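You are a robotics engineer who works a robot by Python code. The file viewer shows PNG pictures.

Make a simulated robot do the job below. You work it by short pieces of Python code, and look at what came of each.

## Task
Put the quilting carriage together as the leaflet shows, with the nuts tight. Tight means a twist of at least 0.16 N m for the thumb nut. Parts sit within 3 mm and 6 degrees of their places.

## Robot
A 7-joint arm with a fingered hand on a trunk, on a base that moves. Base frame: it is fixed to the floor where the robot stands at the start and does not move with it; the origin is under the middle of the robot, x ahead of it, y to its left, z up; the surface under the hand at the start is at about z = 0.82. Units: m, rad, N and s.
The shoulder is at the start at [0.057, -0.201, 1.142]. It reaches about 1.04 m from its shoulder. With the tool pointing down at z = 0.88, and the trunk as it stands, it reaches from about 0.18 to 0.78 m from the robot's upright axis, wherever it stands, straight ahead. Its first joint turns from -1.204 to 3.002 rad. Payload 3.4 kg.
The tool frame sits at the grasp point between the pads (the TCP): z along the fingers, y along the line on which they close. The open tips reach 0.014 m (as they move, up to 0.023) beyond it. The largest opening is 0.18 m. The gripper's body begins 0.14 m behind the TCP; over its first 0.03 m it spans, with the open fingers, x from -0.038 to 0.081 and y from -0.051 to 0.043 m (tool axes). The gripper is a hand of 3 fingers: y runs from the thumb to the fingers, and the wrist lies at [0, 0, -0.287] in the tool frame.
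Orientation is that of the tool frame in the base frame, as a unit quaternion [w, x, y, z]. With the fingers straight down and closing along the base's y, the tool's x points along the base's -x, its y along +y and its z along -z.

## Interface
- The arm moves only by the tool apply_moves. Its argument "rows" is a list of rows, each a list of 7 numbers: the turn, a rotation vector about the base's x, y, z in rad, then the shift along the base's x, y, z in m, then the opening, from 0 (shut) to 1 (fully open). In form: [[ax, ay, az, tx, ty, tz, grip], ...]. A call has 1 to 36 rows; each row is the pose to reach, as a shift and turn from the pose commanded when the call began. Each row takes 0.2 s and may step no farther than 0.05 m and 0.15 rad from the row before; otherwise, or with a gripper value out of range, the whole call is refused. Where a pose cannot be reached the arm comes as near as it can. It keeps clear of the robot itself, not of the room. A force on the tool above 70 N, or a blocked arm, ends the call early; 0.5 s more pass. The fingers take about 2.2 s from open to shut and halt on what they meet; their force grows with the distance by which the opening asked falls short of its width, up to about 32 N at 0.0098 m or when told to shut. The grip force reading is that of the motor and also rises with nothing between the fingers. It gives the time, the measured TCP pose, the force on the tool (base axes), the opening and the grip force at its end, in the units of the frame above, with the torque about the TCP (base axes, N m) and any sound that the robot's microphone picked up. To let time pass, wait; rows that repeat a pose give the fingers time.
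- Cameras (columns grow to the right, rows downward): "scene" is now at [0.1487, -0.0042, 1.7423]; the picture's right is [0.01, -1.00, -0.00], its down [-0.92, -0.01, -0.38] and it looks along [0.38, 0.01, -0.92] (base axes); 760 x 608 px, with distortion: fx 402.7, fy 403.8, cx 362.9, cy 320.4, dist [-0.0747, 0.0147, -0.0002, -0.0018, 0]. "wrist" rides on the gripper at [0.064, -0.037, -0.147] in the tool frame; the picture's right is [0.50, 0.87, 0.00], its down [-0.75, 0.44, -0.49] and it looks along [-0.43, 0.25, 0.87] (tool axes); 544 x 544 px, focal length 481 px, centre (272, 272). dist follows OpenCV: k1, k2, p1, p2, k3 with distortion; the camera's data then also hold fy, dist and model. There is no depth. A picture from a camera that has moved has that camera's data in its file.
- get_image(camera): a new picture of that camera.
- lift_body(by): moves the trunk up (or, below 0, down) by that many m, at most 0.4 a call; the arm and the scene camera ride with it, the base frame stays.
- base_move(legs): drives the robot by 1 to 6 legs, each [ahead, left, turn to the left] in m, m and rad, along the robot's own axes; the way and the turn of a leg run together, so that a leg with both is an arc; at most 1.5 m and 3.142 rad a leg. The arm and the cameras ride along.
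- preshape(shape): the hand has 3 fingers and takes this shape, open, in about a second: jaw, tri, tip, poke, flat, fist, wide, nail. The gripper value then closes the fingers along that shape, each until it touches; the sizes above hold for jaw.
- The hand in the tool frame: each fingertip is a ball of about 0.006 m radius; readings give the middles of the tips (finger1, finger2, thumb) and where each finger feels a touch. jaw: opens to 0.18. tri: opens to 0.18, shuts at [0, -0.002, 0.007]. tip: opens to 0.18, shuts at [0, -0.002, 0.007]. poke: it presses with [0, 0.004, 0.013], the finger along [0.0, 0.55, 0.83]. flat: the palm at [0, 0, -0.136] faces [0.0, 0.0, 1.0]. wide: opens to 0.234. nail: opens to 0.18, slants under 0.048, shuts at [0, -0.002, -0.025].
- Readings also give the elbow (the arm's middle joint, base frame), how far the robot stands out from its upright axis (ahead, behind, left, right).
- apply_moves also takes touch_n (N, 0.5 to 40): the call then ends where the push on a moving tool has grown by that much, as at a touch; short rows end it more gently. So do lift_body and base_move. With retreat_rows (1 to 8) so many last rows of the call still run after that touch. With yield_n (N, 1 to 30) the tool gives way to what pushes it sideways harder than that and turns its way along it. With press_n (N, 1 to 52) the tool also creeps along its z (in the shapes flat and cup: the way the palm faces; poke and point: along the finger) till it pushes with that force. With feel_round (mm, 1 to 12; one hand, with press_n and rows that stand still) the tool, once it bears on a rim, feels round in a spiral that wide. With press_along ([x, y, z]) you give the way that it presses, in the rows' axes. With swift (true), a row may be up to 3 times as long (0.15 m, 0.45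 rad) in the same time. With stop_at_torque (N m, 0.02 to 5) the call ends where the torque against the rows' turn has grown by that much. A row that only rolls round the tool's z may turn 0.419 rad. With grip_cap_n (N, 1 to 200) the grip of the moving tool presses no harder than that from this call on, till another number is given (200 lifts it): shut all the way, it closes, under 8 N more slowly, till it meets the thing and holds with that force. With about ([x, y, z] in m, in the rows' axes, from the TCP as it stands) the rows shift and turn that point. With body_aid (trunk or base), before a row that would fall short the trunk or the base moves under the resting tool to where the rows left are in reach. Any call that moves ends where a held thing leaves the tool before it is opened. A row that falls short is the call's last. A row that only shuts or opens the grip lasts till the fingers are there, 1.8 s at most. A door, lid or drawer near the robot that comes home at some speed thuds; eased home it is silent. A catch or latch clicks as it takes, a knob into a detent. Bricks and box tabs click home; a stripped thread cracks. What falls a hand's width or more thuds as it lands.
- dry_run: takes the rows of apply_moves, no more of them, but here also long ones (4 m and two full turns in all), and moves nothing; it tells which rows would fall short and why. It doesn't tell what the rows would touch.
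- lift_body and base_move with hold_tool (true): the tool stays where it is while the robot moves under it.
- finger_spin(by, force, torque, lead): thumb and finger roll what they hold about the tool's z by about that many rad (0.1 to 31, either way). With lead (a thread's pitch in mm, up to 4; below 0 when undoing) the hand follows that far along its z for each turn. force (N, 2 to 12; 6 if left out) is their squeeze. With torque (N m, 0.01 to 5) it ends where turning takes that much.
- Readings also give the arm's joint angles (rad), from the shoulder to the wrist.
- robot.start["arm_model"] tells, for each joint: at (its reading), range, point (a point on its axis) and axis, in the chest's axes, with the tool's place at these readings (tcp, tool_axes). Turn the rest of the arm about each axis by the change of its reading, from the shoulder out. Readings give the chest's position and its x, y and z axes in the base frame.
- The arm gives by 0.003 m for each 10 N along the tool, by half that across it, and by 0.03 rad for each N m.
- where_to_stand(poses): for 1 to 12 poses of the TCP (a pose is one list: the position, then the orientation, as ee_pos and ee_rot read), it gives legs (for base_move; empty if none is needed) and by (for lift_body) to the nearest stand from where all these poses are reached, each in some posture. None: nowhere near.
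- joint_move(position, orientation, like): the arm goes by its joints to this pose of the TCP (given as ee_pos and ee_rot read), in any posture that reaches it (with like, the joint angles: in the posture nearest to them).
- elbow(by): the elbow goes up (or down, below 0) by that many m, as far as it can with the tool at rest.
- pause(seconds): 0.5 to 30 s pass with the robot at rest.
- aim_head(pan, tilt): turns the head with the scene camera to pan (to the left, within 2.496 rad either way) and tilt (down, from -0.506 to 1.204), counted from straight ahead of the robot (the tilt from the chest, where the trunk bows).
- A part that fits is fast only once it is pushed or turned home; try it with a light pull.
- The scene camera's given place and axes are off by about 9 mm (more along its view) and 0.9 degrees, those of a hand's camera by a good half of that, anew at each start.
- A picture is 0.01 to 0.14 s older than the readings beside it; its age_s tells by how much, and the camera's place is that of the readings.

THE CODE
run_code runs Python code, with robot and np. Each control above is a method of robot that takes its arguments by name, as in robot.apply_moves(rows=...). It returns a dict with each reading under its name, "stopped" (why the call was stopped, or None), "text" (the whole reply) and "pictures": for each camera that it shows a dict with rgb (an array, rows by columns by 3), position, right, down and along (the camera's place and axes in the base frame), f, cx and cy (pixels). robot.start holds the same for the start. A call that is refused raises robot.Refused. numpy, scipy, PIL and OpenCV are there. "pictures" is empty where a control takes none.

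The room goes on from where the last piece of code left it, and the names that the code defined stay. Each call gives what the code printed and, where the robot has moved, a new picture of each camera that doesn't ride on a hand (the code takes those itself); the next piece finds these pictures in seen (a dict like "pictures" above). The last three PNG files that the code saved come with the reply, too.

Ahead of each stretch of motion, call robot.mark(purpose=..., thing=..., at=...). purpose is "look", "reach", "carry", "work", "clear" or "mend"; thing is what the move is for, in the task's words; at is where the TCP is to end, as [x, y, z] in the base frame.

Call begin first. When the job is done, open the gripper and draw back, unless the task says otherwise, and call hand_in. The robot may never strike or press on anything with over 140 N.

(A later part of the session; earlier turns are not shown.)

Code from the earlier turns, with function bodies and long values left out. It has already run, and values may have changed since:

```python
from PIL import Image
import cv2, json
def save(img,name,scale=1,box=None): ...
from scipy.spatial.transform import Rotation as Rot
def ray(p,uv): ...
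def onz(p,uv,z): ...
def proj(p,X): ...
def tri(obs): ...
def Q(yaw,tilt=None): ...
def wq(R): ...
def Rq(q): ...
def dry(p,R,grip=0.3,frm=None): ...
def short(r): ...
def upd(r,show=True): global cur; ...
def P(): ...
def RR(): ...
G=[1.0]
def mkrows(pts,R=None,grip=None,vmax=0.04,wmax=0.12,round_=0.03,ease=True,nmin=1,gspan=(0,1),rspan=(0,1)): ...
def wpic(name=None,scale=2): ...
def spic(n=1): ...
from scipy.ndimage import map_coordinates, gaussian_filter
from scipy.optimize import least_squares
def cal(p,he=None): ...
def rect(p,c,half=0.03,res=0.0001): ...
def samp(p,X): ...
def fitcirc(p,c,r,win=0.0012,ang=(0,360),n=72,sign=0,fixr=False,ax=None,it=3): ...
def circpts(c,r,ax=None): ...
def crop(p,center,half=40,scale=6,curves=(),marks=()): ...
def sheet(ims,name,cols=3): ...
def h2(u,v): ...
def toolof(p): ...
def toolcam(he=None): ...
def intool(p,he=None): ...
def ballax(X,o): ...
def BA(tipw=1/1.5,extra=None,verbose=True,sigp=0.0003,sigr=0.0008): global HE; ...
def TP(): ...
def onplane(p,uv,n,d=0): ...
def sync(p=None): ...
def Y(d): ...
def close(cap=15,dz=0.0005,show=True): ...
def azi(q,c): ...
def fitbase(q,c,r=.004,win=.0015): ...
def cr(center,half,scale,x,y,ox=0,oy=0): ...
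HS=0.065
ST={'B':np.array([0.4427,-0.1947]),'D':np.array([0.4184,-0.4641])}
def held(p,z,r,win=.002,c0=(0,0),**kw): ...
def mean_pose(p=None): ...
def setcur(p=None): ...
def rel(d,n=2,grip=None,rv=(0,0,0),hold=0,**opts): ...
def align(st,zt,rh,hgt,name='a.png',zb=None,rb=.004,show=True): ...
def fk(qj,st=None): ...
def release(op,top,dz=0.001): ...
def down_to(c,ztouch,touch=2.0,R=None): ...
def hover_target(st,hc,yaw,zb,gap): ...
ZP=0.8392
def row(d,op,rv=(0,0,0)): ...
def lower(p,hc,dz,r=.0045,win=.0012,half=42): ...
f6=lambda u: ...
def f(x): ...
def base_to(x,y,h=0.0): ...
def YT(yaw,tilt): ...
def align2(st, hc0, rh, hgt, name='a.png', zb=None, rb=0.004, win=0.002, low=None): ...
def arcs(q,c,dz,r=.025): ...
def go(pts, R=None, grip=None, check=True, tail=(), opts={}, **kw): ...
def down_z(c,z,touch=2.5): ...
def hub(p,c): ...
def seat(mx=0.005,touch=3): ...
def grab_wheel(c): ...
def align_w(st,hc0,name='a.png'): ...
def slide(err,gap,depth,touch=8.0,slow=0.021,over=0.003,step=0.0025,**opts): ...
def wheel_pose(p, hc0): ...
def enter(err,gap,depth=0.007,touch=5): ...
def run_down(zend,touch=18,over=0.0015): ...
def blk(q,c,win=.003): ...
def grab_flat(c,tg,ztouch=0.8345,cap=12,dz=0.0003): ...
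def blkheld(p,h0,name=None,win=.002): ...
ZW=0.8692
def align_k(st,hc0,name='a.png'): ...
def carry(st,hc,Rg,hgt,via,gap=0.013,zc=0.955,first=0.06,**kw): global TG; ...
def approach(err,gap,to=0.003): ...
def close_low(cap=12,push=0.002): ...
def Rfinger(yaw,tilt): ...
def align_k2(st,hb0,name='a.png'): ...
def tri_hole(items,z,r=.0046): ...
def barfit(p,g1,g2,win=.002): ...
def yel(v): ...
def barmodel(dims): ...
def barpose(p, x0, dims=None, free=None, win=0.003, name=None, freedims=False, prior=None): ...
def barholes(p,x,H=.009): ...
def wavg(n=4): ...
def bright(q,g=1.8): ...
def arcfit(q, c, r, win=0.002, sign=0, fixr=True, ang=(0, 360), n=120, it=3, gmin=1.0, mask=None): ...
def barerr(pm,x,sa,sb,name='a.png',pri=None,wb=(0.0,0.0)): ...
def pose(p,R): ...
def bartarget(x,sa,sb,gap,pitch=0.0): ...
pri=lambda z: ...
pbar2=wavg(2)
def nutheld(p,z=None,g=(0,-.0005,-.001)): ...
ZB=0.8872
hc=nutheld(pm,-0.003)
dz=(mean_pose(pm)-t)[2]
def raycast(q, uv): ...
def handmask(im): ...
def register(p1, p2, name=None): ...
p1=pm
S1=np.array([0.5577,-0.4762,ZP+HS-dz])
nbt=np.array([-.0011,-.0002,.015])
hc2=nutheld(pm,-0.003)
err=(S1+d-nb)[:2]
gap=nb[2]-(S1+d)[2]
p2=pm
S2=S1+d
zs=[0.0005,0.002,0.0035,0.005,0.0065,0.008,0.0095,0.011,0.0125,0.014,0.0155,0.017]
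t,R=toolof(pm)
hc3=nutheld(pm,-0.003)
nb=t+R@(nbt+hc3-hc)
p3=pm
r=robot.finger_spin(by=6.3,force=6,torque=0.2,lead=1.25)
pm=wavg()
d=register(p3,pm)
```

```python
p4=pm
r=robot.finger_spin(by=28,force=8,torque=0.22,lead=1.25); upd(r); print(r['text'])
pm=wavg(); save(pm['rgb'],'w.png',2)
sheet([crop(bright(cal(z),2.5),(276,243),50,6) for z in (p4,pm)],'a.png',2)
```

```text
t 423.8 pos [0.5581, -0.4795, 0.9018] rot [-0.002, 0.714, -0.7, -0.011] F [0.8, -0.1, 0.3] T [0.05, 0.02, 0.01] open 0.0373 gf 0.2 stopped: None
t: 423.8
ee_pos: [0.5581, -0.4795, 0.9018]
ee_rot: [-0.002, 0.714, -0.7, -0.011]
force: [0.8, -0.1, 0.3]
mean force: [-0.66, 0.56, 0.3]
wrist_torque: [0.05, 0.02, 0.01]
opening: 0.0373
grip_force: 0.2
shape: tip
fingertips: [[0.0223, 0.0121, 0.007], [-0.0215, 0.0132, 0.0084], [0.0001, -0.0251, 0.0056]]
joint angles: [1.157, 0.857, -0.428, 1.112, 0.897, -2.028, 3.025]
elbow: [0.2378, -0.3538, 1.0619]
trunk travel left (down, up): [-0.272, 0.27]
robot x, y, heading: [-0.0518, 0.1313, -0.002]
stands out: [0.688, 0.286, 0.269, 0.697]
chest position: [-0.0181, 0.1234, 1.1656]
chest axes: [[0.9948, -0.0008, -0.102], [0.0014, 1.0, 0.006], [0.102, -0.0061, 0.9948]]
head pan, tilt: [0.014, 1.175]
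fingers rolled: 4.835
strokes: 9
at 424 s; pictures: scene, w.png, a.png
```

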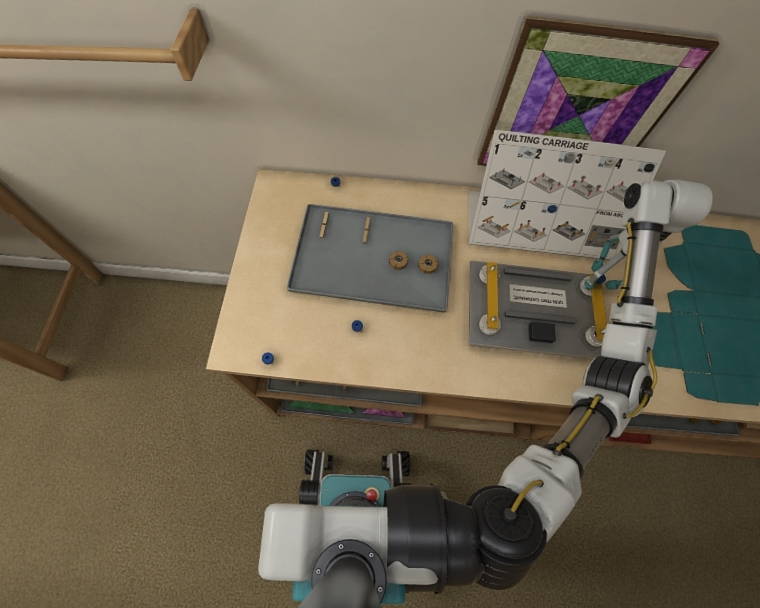

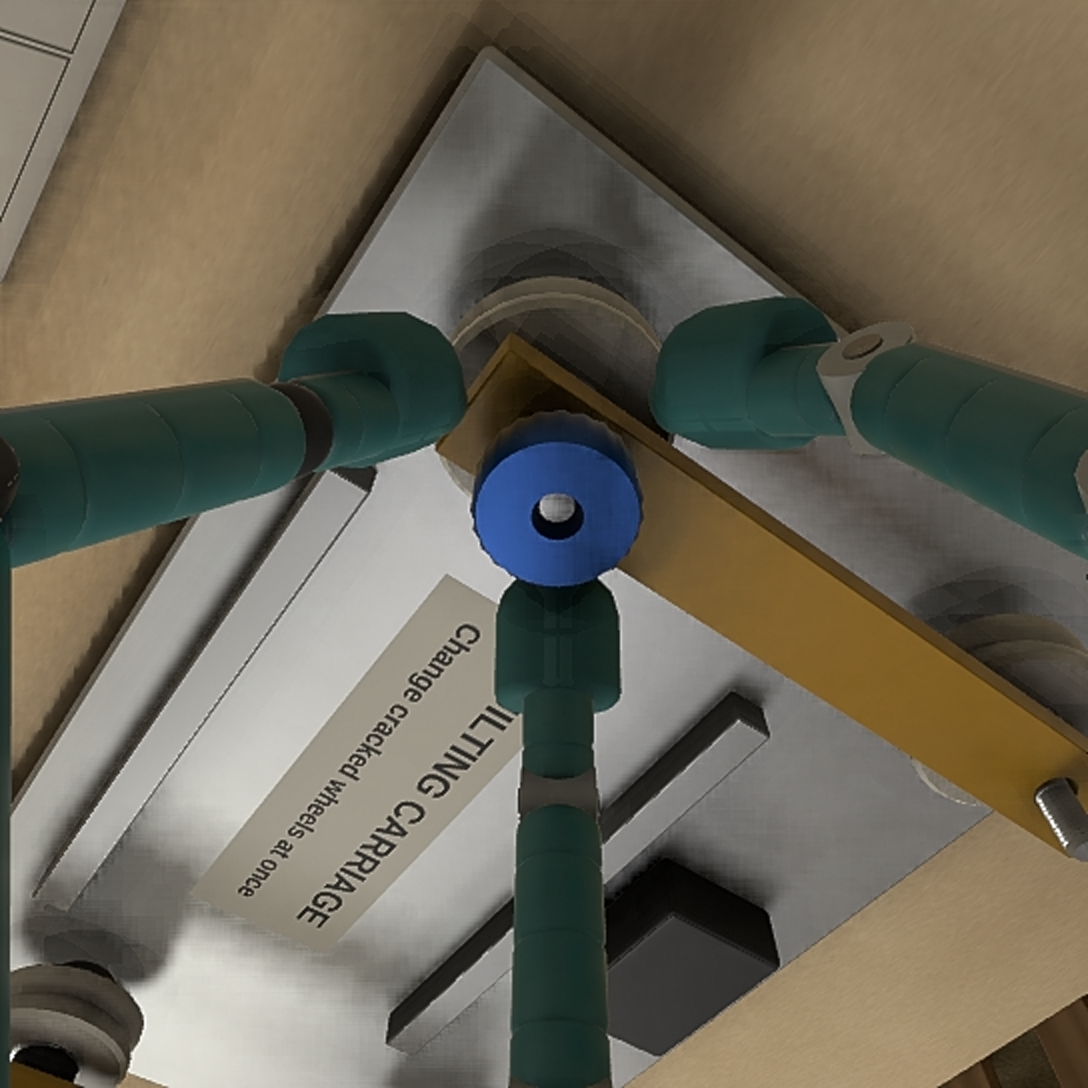

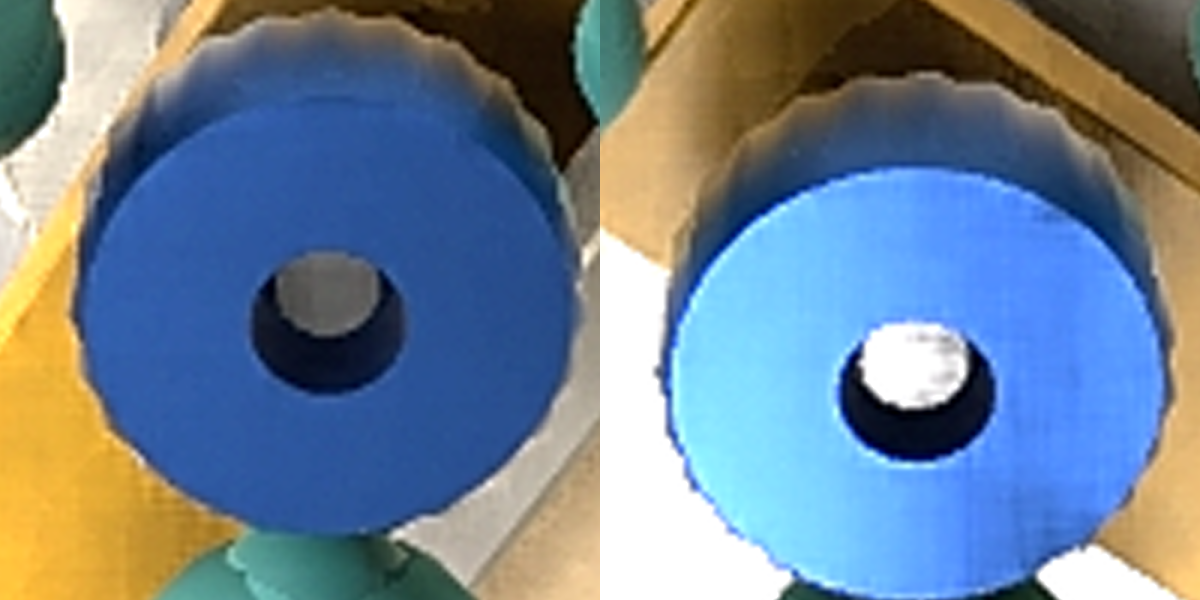

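```python
def nutdepth(p,g=None,name=None):
    # how far the stud's tip lies below the nut's top, from the parallax of tip and hole
    q=cal(p); t,R=toolof(p); dz=(mean_pose(p)-t)[2]; zt=ZP+HS-dz
    v=cv2.GaussianBlur(p['rgb'],(0,0),1).astype(float); m=((v[...,2]>v[...,0]+20)&(v[...,2]>v[...,1]+12)).astype(np.uint8); m[:170]=0; m[330:]=0; m[:,:200]=0; m[:,350:]=0
    vv,uu=np.nonzero(m); g=np.array([[(uu.min()+uu.max())/2,vv.max()-36.]]) if g is None else np.array([g],float)
    dep=.004
    for it in range(3):
        c,r_,e=fitcirc(q,onz(q,g,zt+dep),.0043,win=.002 if it==0 else .001,sign=1,ang=(azi(q,t)+60,azi(q,t)+300),fixr=True); g=np.array([proj(q,c)]); a_=azi(q,c)
        u=np.array([np.cos(np.radians(a_)),np.sin(np.radians(a_)),0]); xs=np.arange(-.0042,.003,.00005)
        prof=samp(q,(c+u*xs[:,None])[:,None]+np.array([-u[1],u[0],0])*np.linspace(-.0005,.0005,5)[None,:,None]).mean(1)[:,0]
        gr=np.gradient(gaussian_filter(prof,3)); xe=xs[gr.argmax()]; E=c+u*xe
        cam=q['position']; ra=(cam-c)@u; hz=cam[2]-c[2]
        dep=(xe+.0031)*hz/(ra-xe)
    top=np.r_[c[:2],c[2]]; print('tip below nut top mm',round(dep*1e3,2),'nut top (tool mm)',R.T@(top-t)*1e3,'xy',top[:2],'r-check',round(fitcirc(q,c,.0137,win=.001,ang=(a_+100,a_+260))[1]*1e3,2))
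    return top,dep
for z in (p3,p4,pm): top,dep=nutdepth(z)
# bar height from stud D's protrusion in p4
q=cal(p4); dz=(mean_pose(p4)-toolof(p4)[0])[2]
tipD=fitcirc(q,onz(q,np.array([h2(233,943)]),ZP+HS-dz),.0031,win=.001,sign=-1); print(tipD,ST['D'])
qq=bright(q,1.6); sheet([crop(qq,(122,455),35,9,[circpts(tipD[0],.0031),circpts(tipD[0]-[0,0,.017],.0048)])],'a.png',1)
```

```text
tip below nut top mm 6.36 nut top (tool mm) [-0.6113 -0.7036 -3.6373] xy [ 0.5568 -0.4763] r-check 13.76
tip below nut top mm 4.99 nut top (tool mm) [-0.3431  0.9519 -2.286 ] xy [ 0.557 -0.476] r-check 13.93
tip below nut top mm 4.01 nut top (tool mm) [-2.6857  1.5817 -6.0131] xy [ 0.5556 -0.4768] r-check 13.81
(array([ 0.4162, -0.4636,  0.9041]), np.float64(0.0029734216956330568), 0.10708221172265252) [ 0.4181 -0.4641]
at 424 s; pictures: a.png
```

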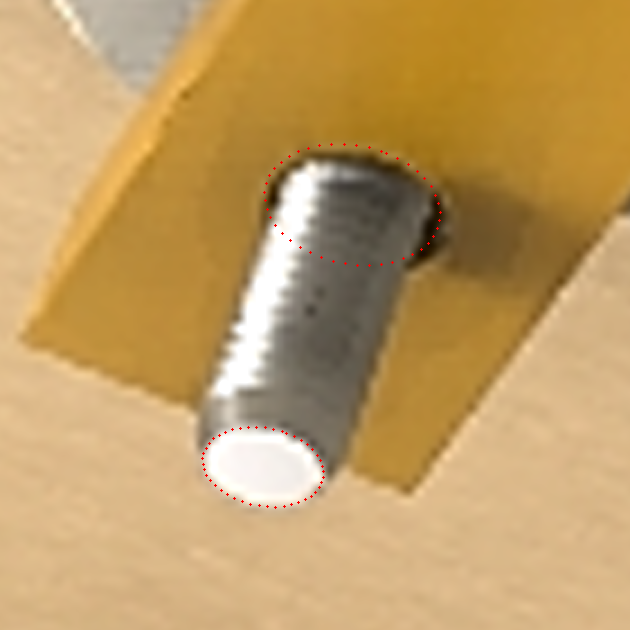

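```python
def yawof(R): x=R.apply([1,0,0]); return np.degrees(np.arctan2(-x[1],-x[0]))
def rollrows(ang,step=0.41,d=(0,0,0),g=None,Rl=None,lead=0.0,ease=True):
    # ang>0: clockwise seen from above (tightening)
    n=int(np.ceil(abs(ang)/step)); w=np.ones(n)
    if ease and n>=4: w=np.r_[0.5,np.ones(n-1),0.5]
    s=np.cumsum(w)/w.sum()*ang; Rl=Rot.identity() if Rl is None else Rl; g=G[0] if g is None else g
    return [[float(x) for x in np.r_[(Rot.from_rotvec([0,0,-a_])*Rl).as_rotvec(),np.array(d)+[0,0,-lead*a_/(2*np.pi)],g]] for a_ in s]
robot.mark(purpose='work',thing='blue thumb nut',at=[0.5556,-0.4768,0.9075])
t,R=toolof(pm); setcur(); R0=RR(); Rl=Y(yawof(R0))*R0.inv(); d=top-t+[0,0,0.0003]; print(d,yawof(R0),np.degrees(Rl.as_rotvec()))
G[0]=0.039/0.18
rows=[[float(x) for x in np.r_[Rl.as_rotvec()*f,d*f,G[0]]] for f in (0.6,1.0)]+rollrows(-5.3,d=d,Rl=Rl)
print(short(robot.dry_run(rows=rows)))
r=upd(robot.apply_moves(rows=rows)); print(r['joint angles'],r.get('touch'),r['elbow'])
pm=wavg(2); top,dep=nutdepth(pm); save(pm['rgb'],'w.png',2)
```

```text
[-0.0015  0.0025  0.0064] 91.1490323582141 [-1.0235 -0.8297 -0.0073]
would fall short: row 1, 2, 11, 12, 13, 14, 15, 16 (row 1: joint 6, 7 at its end; short by 0.005 m and 0.017 rad; another posture of the arm reaches the last pose)
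t 424.0 pos [0.5581, -0.4795, 0.9018] rot [-0.002, 0.714, -0.7, -0.011] F [0.2, 0.3, 0.3] T [0.04, 0.01, 0.0] open 0.037 gf 0.1 stopped: None
[1.157, 0.857, -0.428, 1.112, 0.897, -2.028, 3.025] None [0.2378, -0.3538, 1.0619]
tip below nut top mm 4.01 nut top (tool mm) [-2.699   1.5673 -6.0127] xy [ 0.5556 -0.4768] r-check 13.8
at 424 s; pictures: scene, w.png
```

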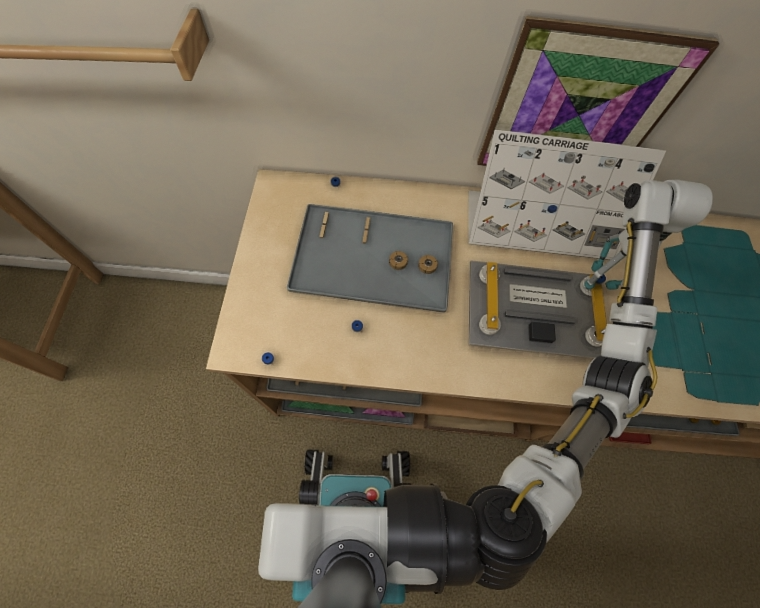

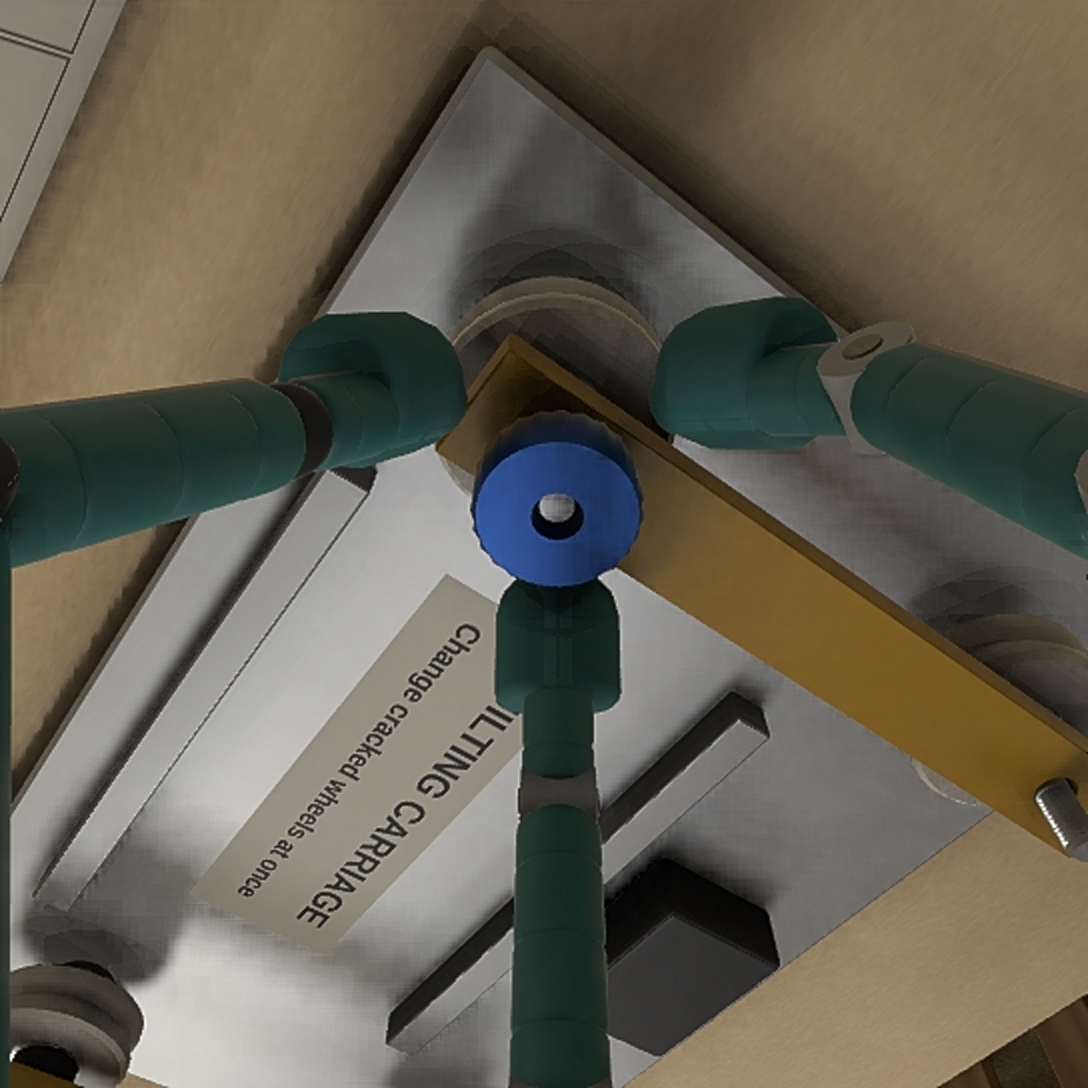

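```python
print(r['text'])
g=0.039/0.18
for rw in ([0,0,0,0,0,0],[0,0,0.05,0,0,0],[0,0,0.14,0,0,0],[0,0,0.14,0,0,0.004],[0,0,0.4,0,0,0],[0,0,1.0,0,0,0.006],[0,0,5.3,0,0,0.006]):
    print(rw,robot.dry_run(rows=[[float(x) for x in rw]+[g]])['text'][:300].replace('\n',' | '))
```

```text
t: 424.0
ee_pos: [0.5581, -0.4795, 0.9018]
ee_rot: [-0.002, 0.714, -0.7, -0.011]
force: [0.2, 0.3, 0.3]
wrist_torque: [0.04, 0.01, 0.0]
opening: 0.037
grip_force: 0.1
shape: tip
fingertips: [[0.0223, 0.0121, 0.007], [-0.0215, 0.0132, 0.0084], [0.0001, -0.0251, 0.0056]]
joint angles: [1.157, 0.857, -0.428, 1.112, 0.897, -2.028, 3.025]
elbow: [0.2378, -0.3538, 1.0619]
out of reach, approached as far as the arm can: row 1 (row 1: joint 6, 7 at its end (1 is at the shoulder); short by 0.005 m and 0.017 rad)
joints allow a turn about the tool's z of: [0.0, -6.109]
trunk travel left (down, up): [-0.272, 0.27]
robot x, y, heading: [-0.0518, 0.1313, -0.002]
stands out: [0.688, 0.286, 0.269, 0.697]
chest position: [-0.0181, 0.1234, 1.1656]
chest axes: [[0.9948, -0.0008, -0.102], [0.0014, 1.0, 0.006], [0.102, -0.0061, 0.9948]]
head pan, tilt: [0.014, 1.175]
[0, 0, 0, 0, 0, 0] every row is in reach | fingertips at the last pose, as now bent (base frame): [[0.547, -0.502, 0.895], [0.546, -0.458, 0.895], [0.584, -0.479, 0.895]]
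[0, 0, 0.05, 0, 0, 0] every row is in reach | fingertips at the last pose, as now bent (base frame): [[0.549, -0.502, 0.895], [0.545, -0.458, 0.895], [0.584, -0.478, 0.895]]
[0, 0, 0.14, 0, 0, 0] every row is in reach | fingertips at the last pose, as now bent (base frame): [[0.551, -0.503, 0.895], [0.543, -0.46, 0.895], [0.584, -0.475, 0.895]]
[0, 0, 0.14, 0, 0, 0.004] every row is in reach | fingertips at the last pose, as now bent (base frame): [[0.551, -0.503, 0.899], [0.543, -0.46, 0.899], [0.584, -0.475, 0.899]]
[0, 0, 0.4, 0, 0, 0] every row is in reach | fingertips at the last pose, as now bent (base frame): [[0.557, -0.504, 0.895], [0.538, -0.465, 0.895], [0.582, -0.469, 0.895]]
[0, 0, 1.0, 0, 0, 0.006] every row is in reach | fingertips at the last pose, as now bent (base frame): [[0.571, -0.501, 0.901], [0.533, -0.479, 0.901], [0.572, -0.458, 0.901]]
[0, 0, 5.3, 0, 0, 0.006] every row is in reach | fingertips at the last pose, as now bent (base frame): [[0.534, -0.482, 0.901], [0.57, -0.456, 0.901], [0.573, -0.5, 0.901]]
at 424 s; pictures: scene
```

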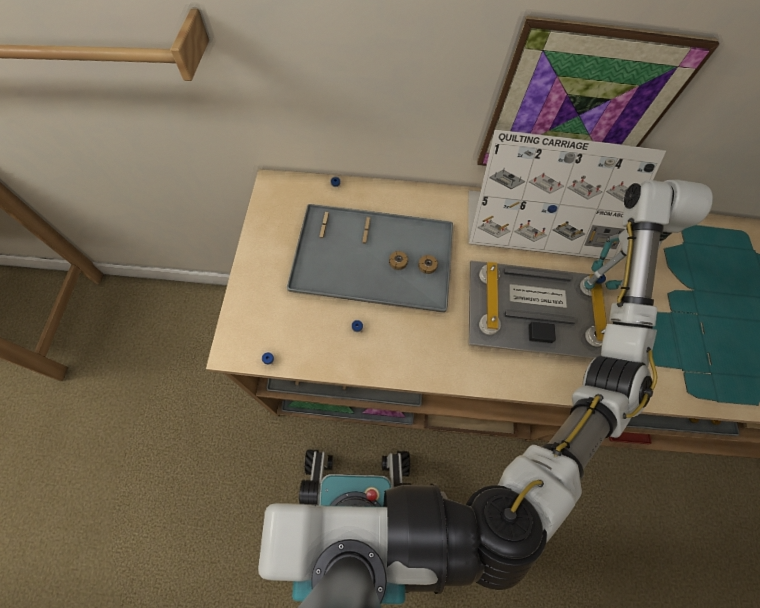

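```python
def unwrap(rows):
    prev=np.zeros(3); out=[]
    for r_ in rows:
        v=np.array(r_[:3]); n=np.linalg.norm(v)
        if n>1e-9:
            alt=v*(1-2*np.pi/n)
            if np.linalg.norm(alt-prev)<np.linalg.norm(v-prev): v=alt
        prev=v; out.append([float(x) for x in v]+list(r_[3:]))
    return out
Rz=lambda a_:Rot.from_rotvec([0,0,a_])
rows=[[float(x) for x in np.r_[(Rz(a_)*Rot.from_rotvec(Rl.as_rotvec()*f)).as_rotvec(),d*f,G[0]]] for a_,f in ((0.12,0.3),(0.26,0.7),(0.40,1.0))]
rows=unwrap(rows+rollrows(-4.95,d=d,Rl=Rz(0.40)*Rl))
dr=robot.dry_run(rows=rows); print(short(dr))
if 'every row' in dr['text']:
    r=upd(robot.apply_moves(rows=rows)); print(r['joint angles'],r.get('touch'),r['elbow'])
    pm=wavg(2); top,dep=nutdepth(pm); save(pm['rgb'],'w.png',2)
```

```text
every row is in reach
t 428.2 pos [0.5575, -0.4773, 0.9084] rot [0.0, -0.322, 0.947, -0.001] F [-0.5, 0.4, 0.0] T [-0.03, 0.01, 0.01] open 0.038 gf 0.1 stopped: None
[1.395, 1.077, -1.019, 1.215, 1.326, -1.806, -2.154] None [0.1994, -0.3971, 1.1272]
tip below nut top mm 4.26 nut top (tool mm) [ 1.02    0.1705 -0.0169] xy [ 0.5568 -0.4768] r-check 13.67
at 428 s; pictures: scene, w.png
```

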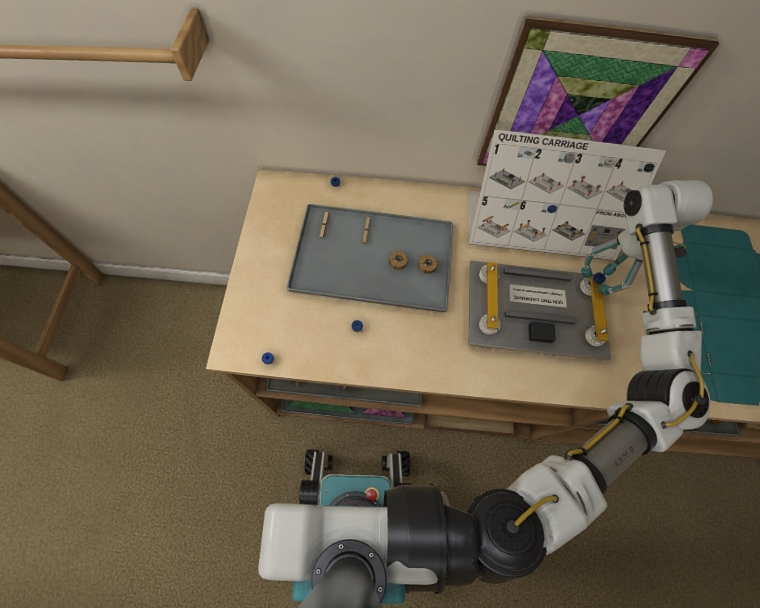

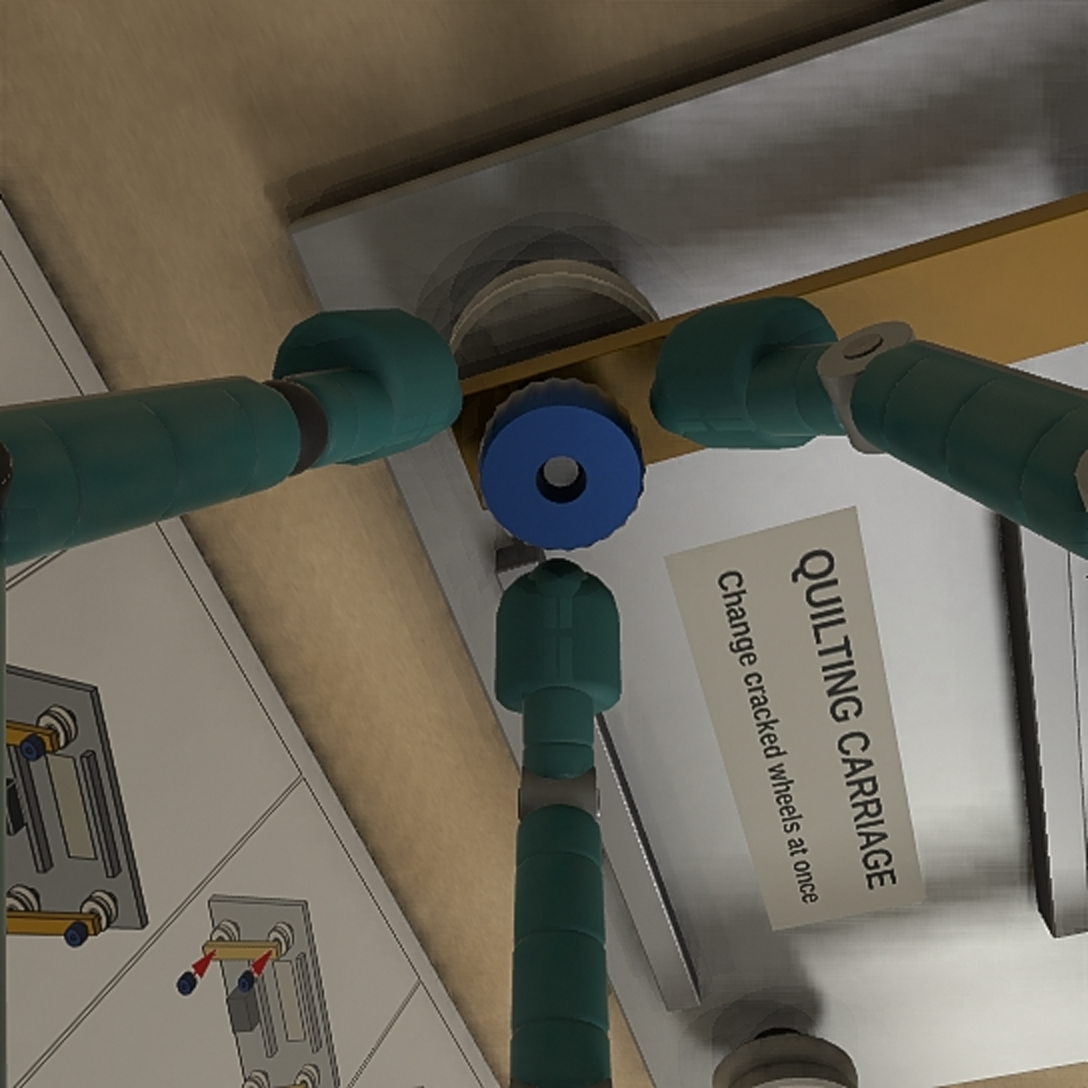

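```python
def grip_nut(top,p,cap=10,zoff=-0.0008):
    t,R=toolof(p); d=top-t+[0,0,zoff]; d[:2]*=0.8
    r=robot.apply_moves(rows=[[0,0,0,*map(float,d),G[0]*0.95],[0,0,0,*map(float,d),0.0],[0,0,0,*map(float,d),0.0]],grip_cap_n=cap); G[0]=0.0; upd(r); print(r['fingertips'],r.get('touch'))
    return r
def extra(r): return [l for l in r['text'].split('\n') if any(w in l for w in ('sound','hear','mean','stop','allow','reach','crack','click'))]
r=grip_nut(top,pm)
if r['grip_force']>7:
    pa=wpic()
    rows=unwrap(rollrows(4.7,step=0.25)); dr=robot.dry_run(rows=rows); print(short(dr))
    r=upd(robot.apply_moves(rows=rows,stop_at_torque=0.1)); print(r['joint angles'],r['fingertips'],r.get('touch'),extra(r))
pm=wavg(2); top,dep=nutdepth(pm); save(pm['rgb'],'w.png',2)
```

```text
t 429.6 pos [0.5567, -0.4769, 0.9082] rot [-0.001, -0.321, 0.947, -0.001] F [0.1, 0.1, 0.3] T [0.04, 0.02, 0.01] open 0.0255 gf 10.0 stopped: None
[[0.0156, 0.0091, 0.0064], [-0.0157, 0.0091, 0.0066], [0.0004, -0.0169, 0.0055]] [[0.0125, 0.0068, 0.007], [-0.0117, 0.0072, 0.006], [-0.0004, -0.0144, 0.0063]]
every row is in reach
t 434.2 pos [0.557, -0.4765, 0.9072] rot [-0.001, 0.898, -0.44, -0.002] F [0.8, 2.3, -1.5] T [-0.02, 0.0, 0.03] open 0.0256 gf 10.5 stopped: None
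[1.211, 0.976, -0.646, 1.194, 1.108, -1.944, 2.487] [[0.0147, 0.0091, 0.0073], [-0.0157, 0.0091, 0.0066], [-0.0008, -0.0182, 0.0068]] [[0.0118, 0.0068, 0.0064], [-0.0128, 0.0064, 0.007], [0.0004, -0.0137, 0.0061]] ["joints allow a turn about the tool's z of: [0.524, -5.411]"]
tip below nut top mm 3.01 nut top (tool mm) [-0.6418  0.408   0.4331] xy [ 0.5561 -0.4768] r-check 14.28
at 434 s; pictures: scene, w.png
```

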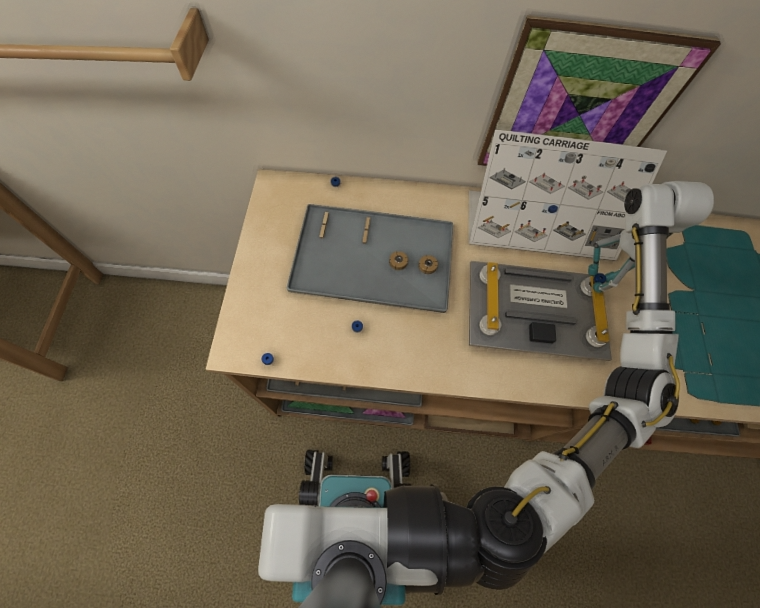

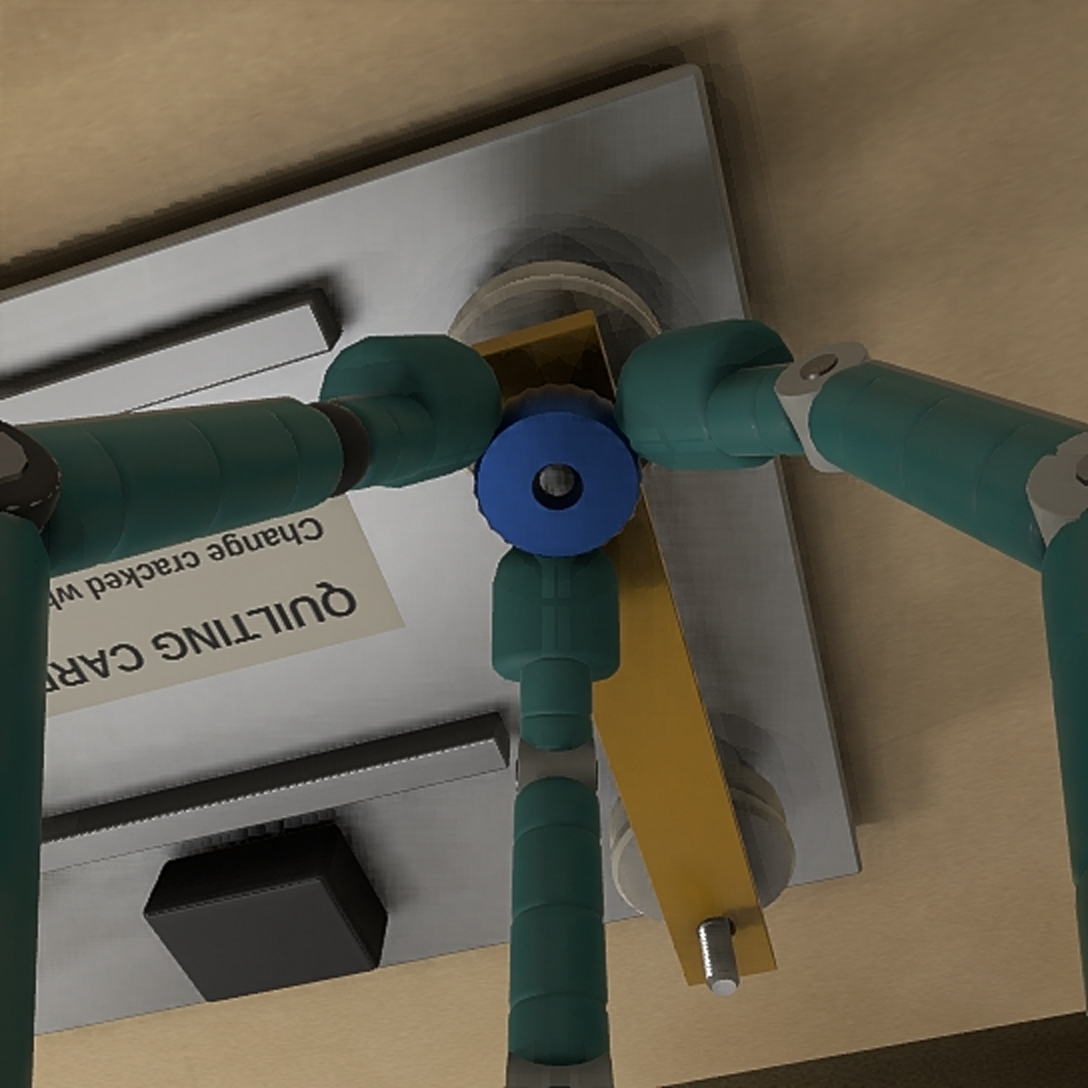

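```python
def regrip(back=4.9,dz=-0.001,cap=10,op=0.036,dxy=(0,0)):
    g=op/0.18; d=np.array([dxy[0],dxy[1],dz])
    rows=[[0,0,0,0,0,0,g],[0,0,0,*map(float,d),g]]+rollrows(-back,d=d,g=g); rows=unwrap(rows)
    rows+=[rows[-1][:6]+[0.0]]*2
    dr=robot.dry_run(rows=rows); assert 'every row' in dr['text'],dr['text']
    r=robot.apply_moves(rows=rows,grip_cap_n=cap); G[0]=0.0; upd(r); print(r['joint angles'],r['fingertips'],r.get('touch')); return r
def stroke(ang=4.9,step=0.25,tq=0.1):
    rows=unwrap(rollrows(ang,step=step)); dr=robot.dry_run(rows=rows); assert 'every row' in dr['text'],dr['text']
    r=upd(robot.apply_moves(rows=rows,stop_at_torque=tq)); print(r['joint angles'],r['fingertips'],r.get('touch'),extra(r)); return r
r=regrip(4.9)
if r['grip_force']>7: r=stroke(4.9)
pm=wavg(2); top,dep=nutdepth(pm); save(pm['rgb'],'w.png',2)
```

```text
t 439.7 pos [0.557, -0.4779, 0.9063] rot [0.0, -0.415, 0.91, -0.002] F [1.1, -1.3, -0.6] T [-0.03, 0.03, -0.01] open 0.0258 gf 10.3 stopped: None
[1.4, 1.087, -1.035, 1.229, 1.337, -1.798, -2.351] [[0.0147, 0.0091, 0.0073], [-0.0143, 0.0089, 0.0073], [-0.0001, -0.0181, 0.0071]] [[0.0119, 0.0068, 0.0069], [-0.0116, 0.0067, 0.0068], [-0.0009, -0.0146, 0.0071]]
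t 444.5 pos [0.5573, -0.4762, 0.9059] rot [-0.002, 0.899, -0.439, 0.0] F [-1.1, -1.6, -0.5] T [-0.03, 0.01, 0.03] open 0.0247 gf 9.8 stopped: None
[1.216, 0.988, -0.67, 1.208, 1.129, -1.932, 2.501] [[0.0147, 0.0091, 0.0073], [-0.0143, 0.01, 0.007], [-0.0001, -0.0181, 0.0071]] [[0.0114, 0.0075, 0.0074], [-0.011, 0.0086, 0.0068], [0.0004, -0.0139, 0.0069]] ["joints allow a turn about the tool's z of: [0.524, -5.411]"]
tip below nut top mm 2.1 nut top (tool mm) [-0.2839  0.0315 -0.8173] xy [ 0.5562 -0.4775] r-check 14.27
at 444 s; pictures: scene, w.png
```

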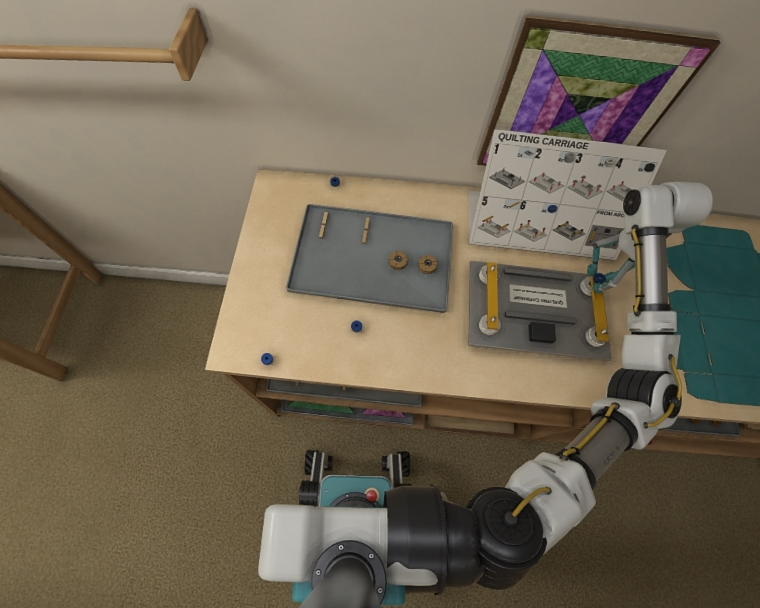

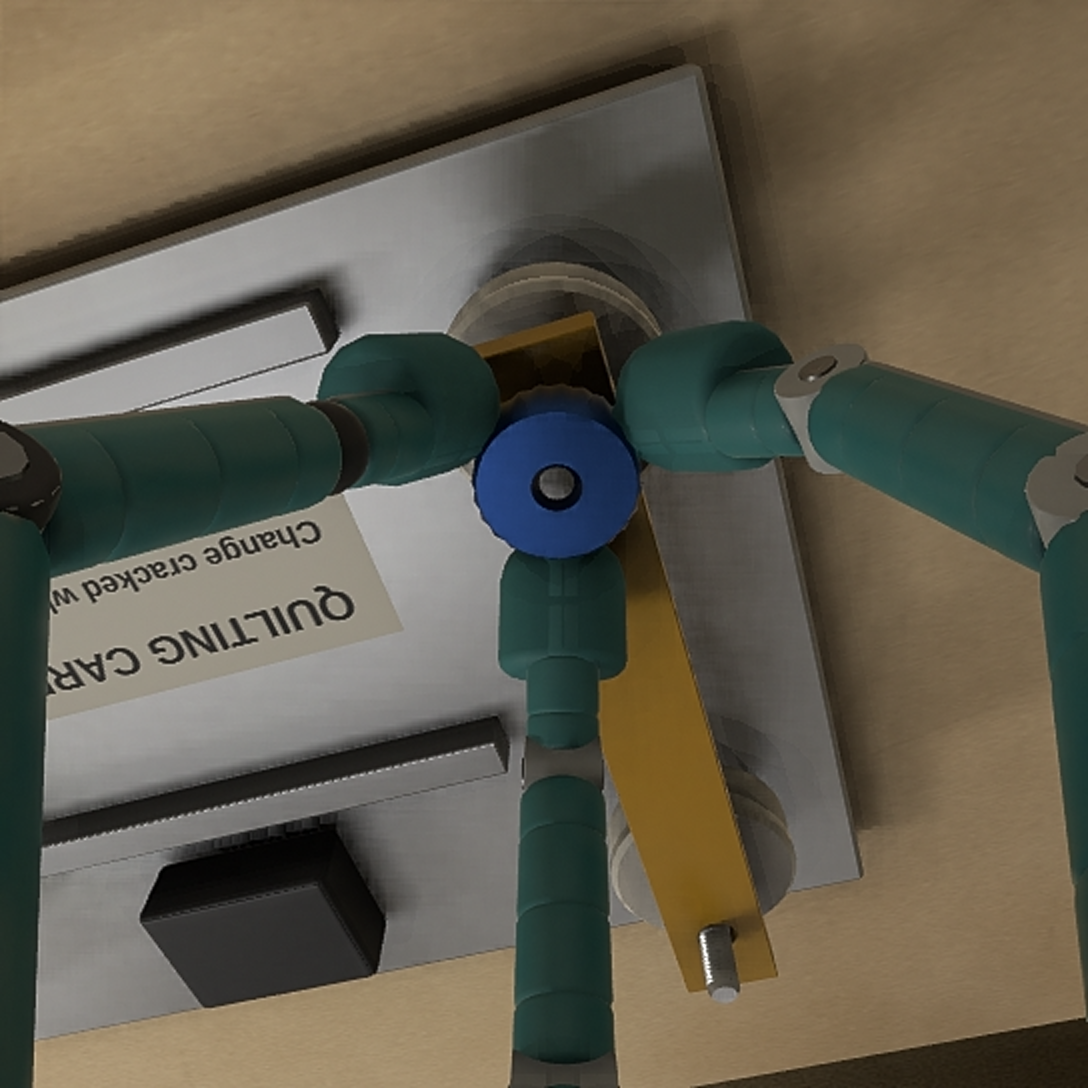

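```python
r=regrip(4.9)
if r['grip_force']>7: r=stroke(4.9,step=0.2,tq=0.1)
pm=wavg(2); top,dep=nutdepth(pm); save(pm['rgb'],'w.png',2)
```

```text
t 450.0 pos [0.5573, -0.4768, 0.9064] rot [-0.002, -0.414, 0.91, -0.001] F [0.4, -0.2, 0.2] T [0.03, 0.01, -0.04] open 0.0252 gf 9.9 stopped: None
[1.415, 1.086, -1.061, 1.22, 1.349, -1.791, -2.347] [[0.0147, 0.0091, 0.0073], [-0.0152, 0.0092, 0.0069], [-0.0003, -0.0184, 0.0056]] [[0.0121, 0.0064, 0.0074], [-0.0119, 0.0077, 0.007], [0.0008, -0.0136, 0.0051]]
t 455.7 pos [0.5576, -0.4772, 0.9059] rot [-0.001, 0.938, -0.346, 0.0] F [1.1, -2.6, -0.5] T [-0.02, 0.04, 0.09] open 0.026 gf 9.9 stopped: stopped in row 26: the torque grew by the amount asked; the commanded pose is now the measured one
[1.227, 0.997, -0.7, 1.206, 1.147, -1.92, 2.304] [[0.0158, 0.007, 0.0068], [-0.0127, 0.0116, 0.0063], [-0.0003, -0.0184, 0.0056]] [[0.0124, 0.0063, 0.0066], [-0.011, 0.0089, 0.0069], [0.0008, -0.0135, 0.0066]] ["joints allow a turn about the tool's z of: [0.698, -5.236]", 'stopped in row 26: the torque grew by the amount asked; the commanded pose is now the measured one']
tip below nut top mm 1.5 nut top (tool mm) [-0.0553  0.0592 -0.2479] xy [ 0.5555 -0.4776] r-check 14.1
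at 456 s; pictures: scene, w.png
```

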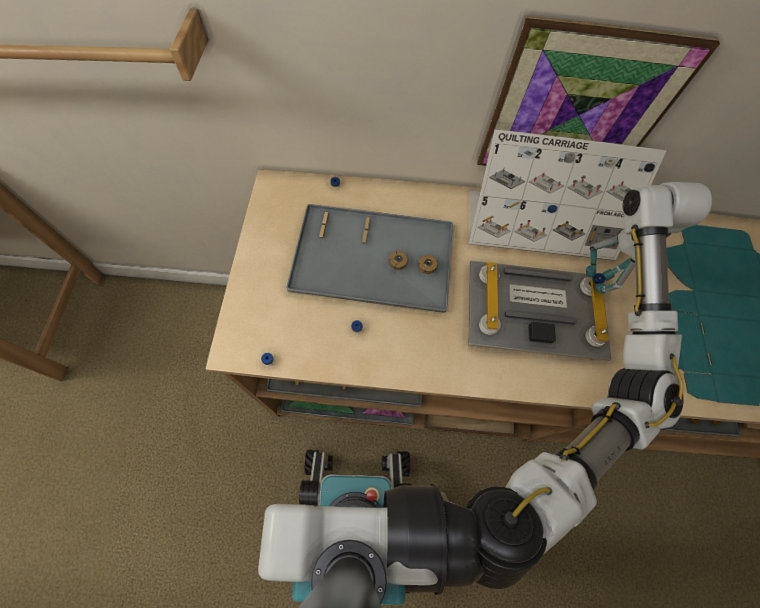

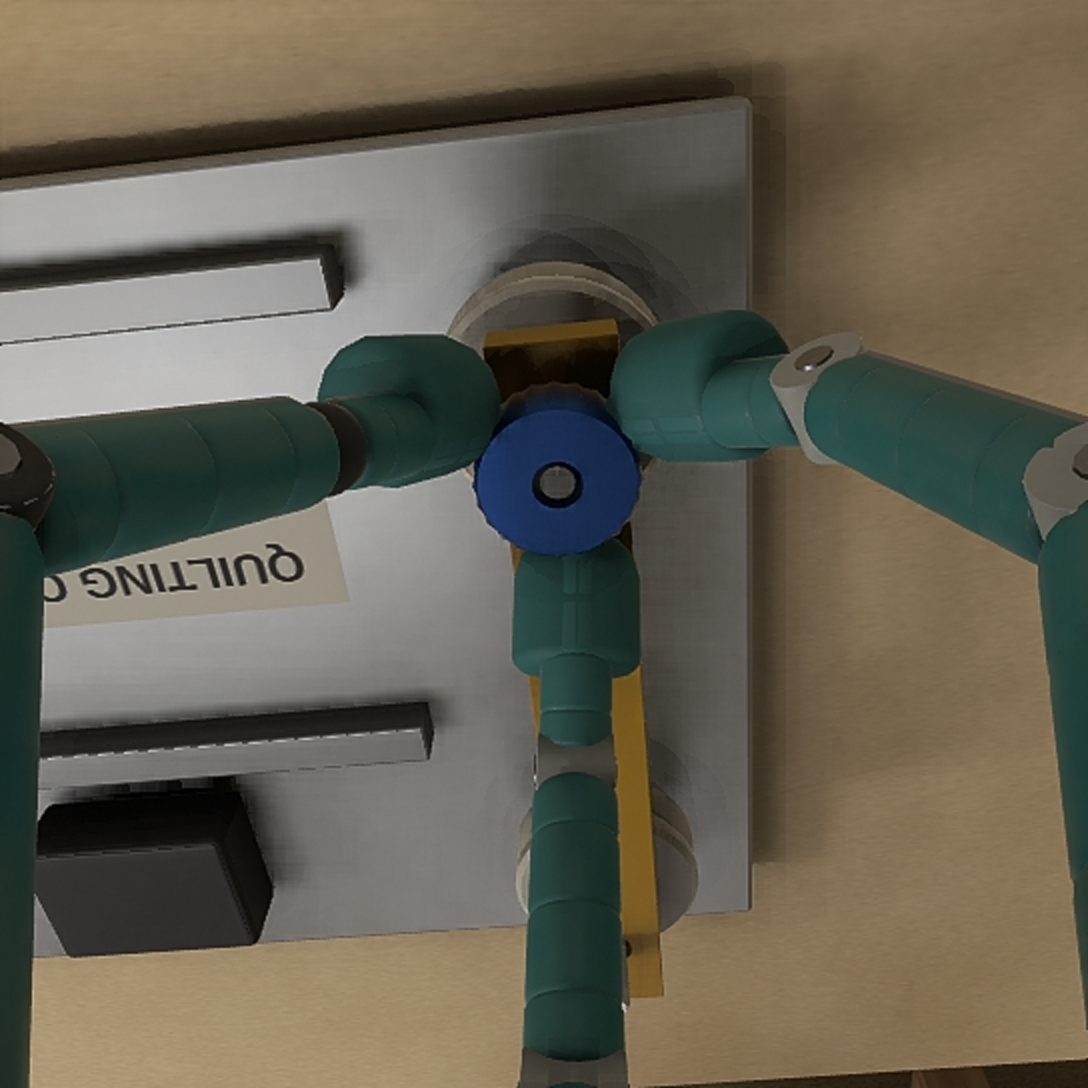

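```python
def tq(n=12):
    v=[robot.get_image(camera='wrist') for i in range(n)]
    if 'wrist_torque' not in v[0]: print(v[0].keys()); return None
    T=np.array([x['wrist_torque'] for x in v]); F=np.array([x['force'] for x in v]); print('T',T.mean(0),'sd',T.std(0),'F',F.mean(0),'t',v[-1].get('t')); return T.mean(0)[2]
print(tq(4))
y0=yawof(RR())
rows=[[0,0,0,0,0,0,0.0]]+rollrows(0.56,step=0.04,ease=False)
r=upd(robot.apply_moves(rows=rows,stop_at_torque=0.14,grip_cap_n=20)); print(r['joint angles'],r['fingertips'],r.get('touch'),extra(r),'turned',np.radians((y0-yawof(RR()))%360))
print(tq(8))
pm=wavg(2); top,dep=nutdepth(pm); save(pm['rgb'],'w.png',2)
```

```text
dict_keys(['stopped', 'text', 'taken', 'pictures'])
None
t 457.7 pos [0.5578, -0.4783, 0.9049] rot [0.0, 0.916, -0.401, 0.0] F [1.5, -2.4, 0.1] T [-0.04, -0.03, 0.29] open 0.025 gf 20.3 stopped: stopped in row 6: the torque grew by the amount asked; the commanded pose is now the measured one
[1.22, 0.988, -0.682, 1.201, 1.131, -1.927, 2.416] [[0.0137, 0.0082, 0.0068], [-0.0139, 0.0109, 0.0068], [0.0003, -0.0166, 0.0061]] [[0.011, 0.0058, 0.0072], [-0.012, 0.009, 0.0072], [0.0007, -0.0141, 0.0057]] ["joints allow a turn about the tool's z of: [0.698, -5.411]", 'stopped in row 6: the torque grew by the amount asked; the commanded pose is now the measured one'] turned 0.11850851103994757
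dict_keys(['stopped', 'text', 'taken', 'pictures'])
None
tip below nut top mm 1.19 nut top (tool mm) [-0.8494 -0.0854 -0.2764] xy [ 0.5565 -0.4767] r-check 14.23
at 458 s; pictures: scene, w.png
```

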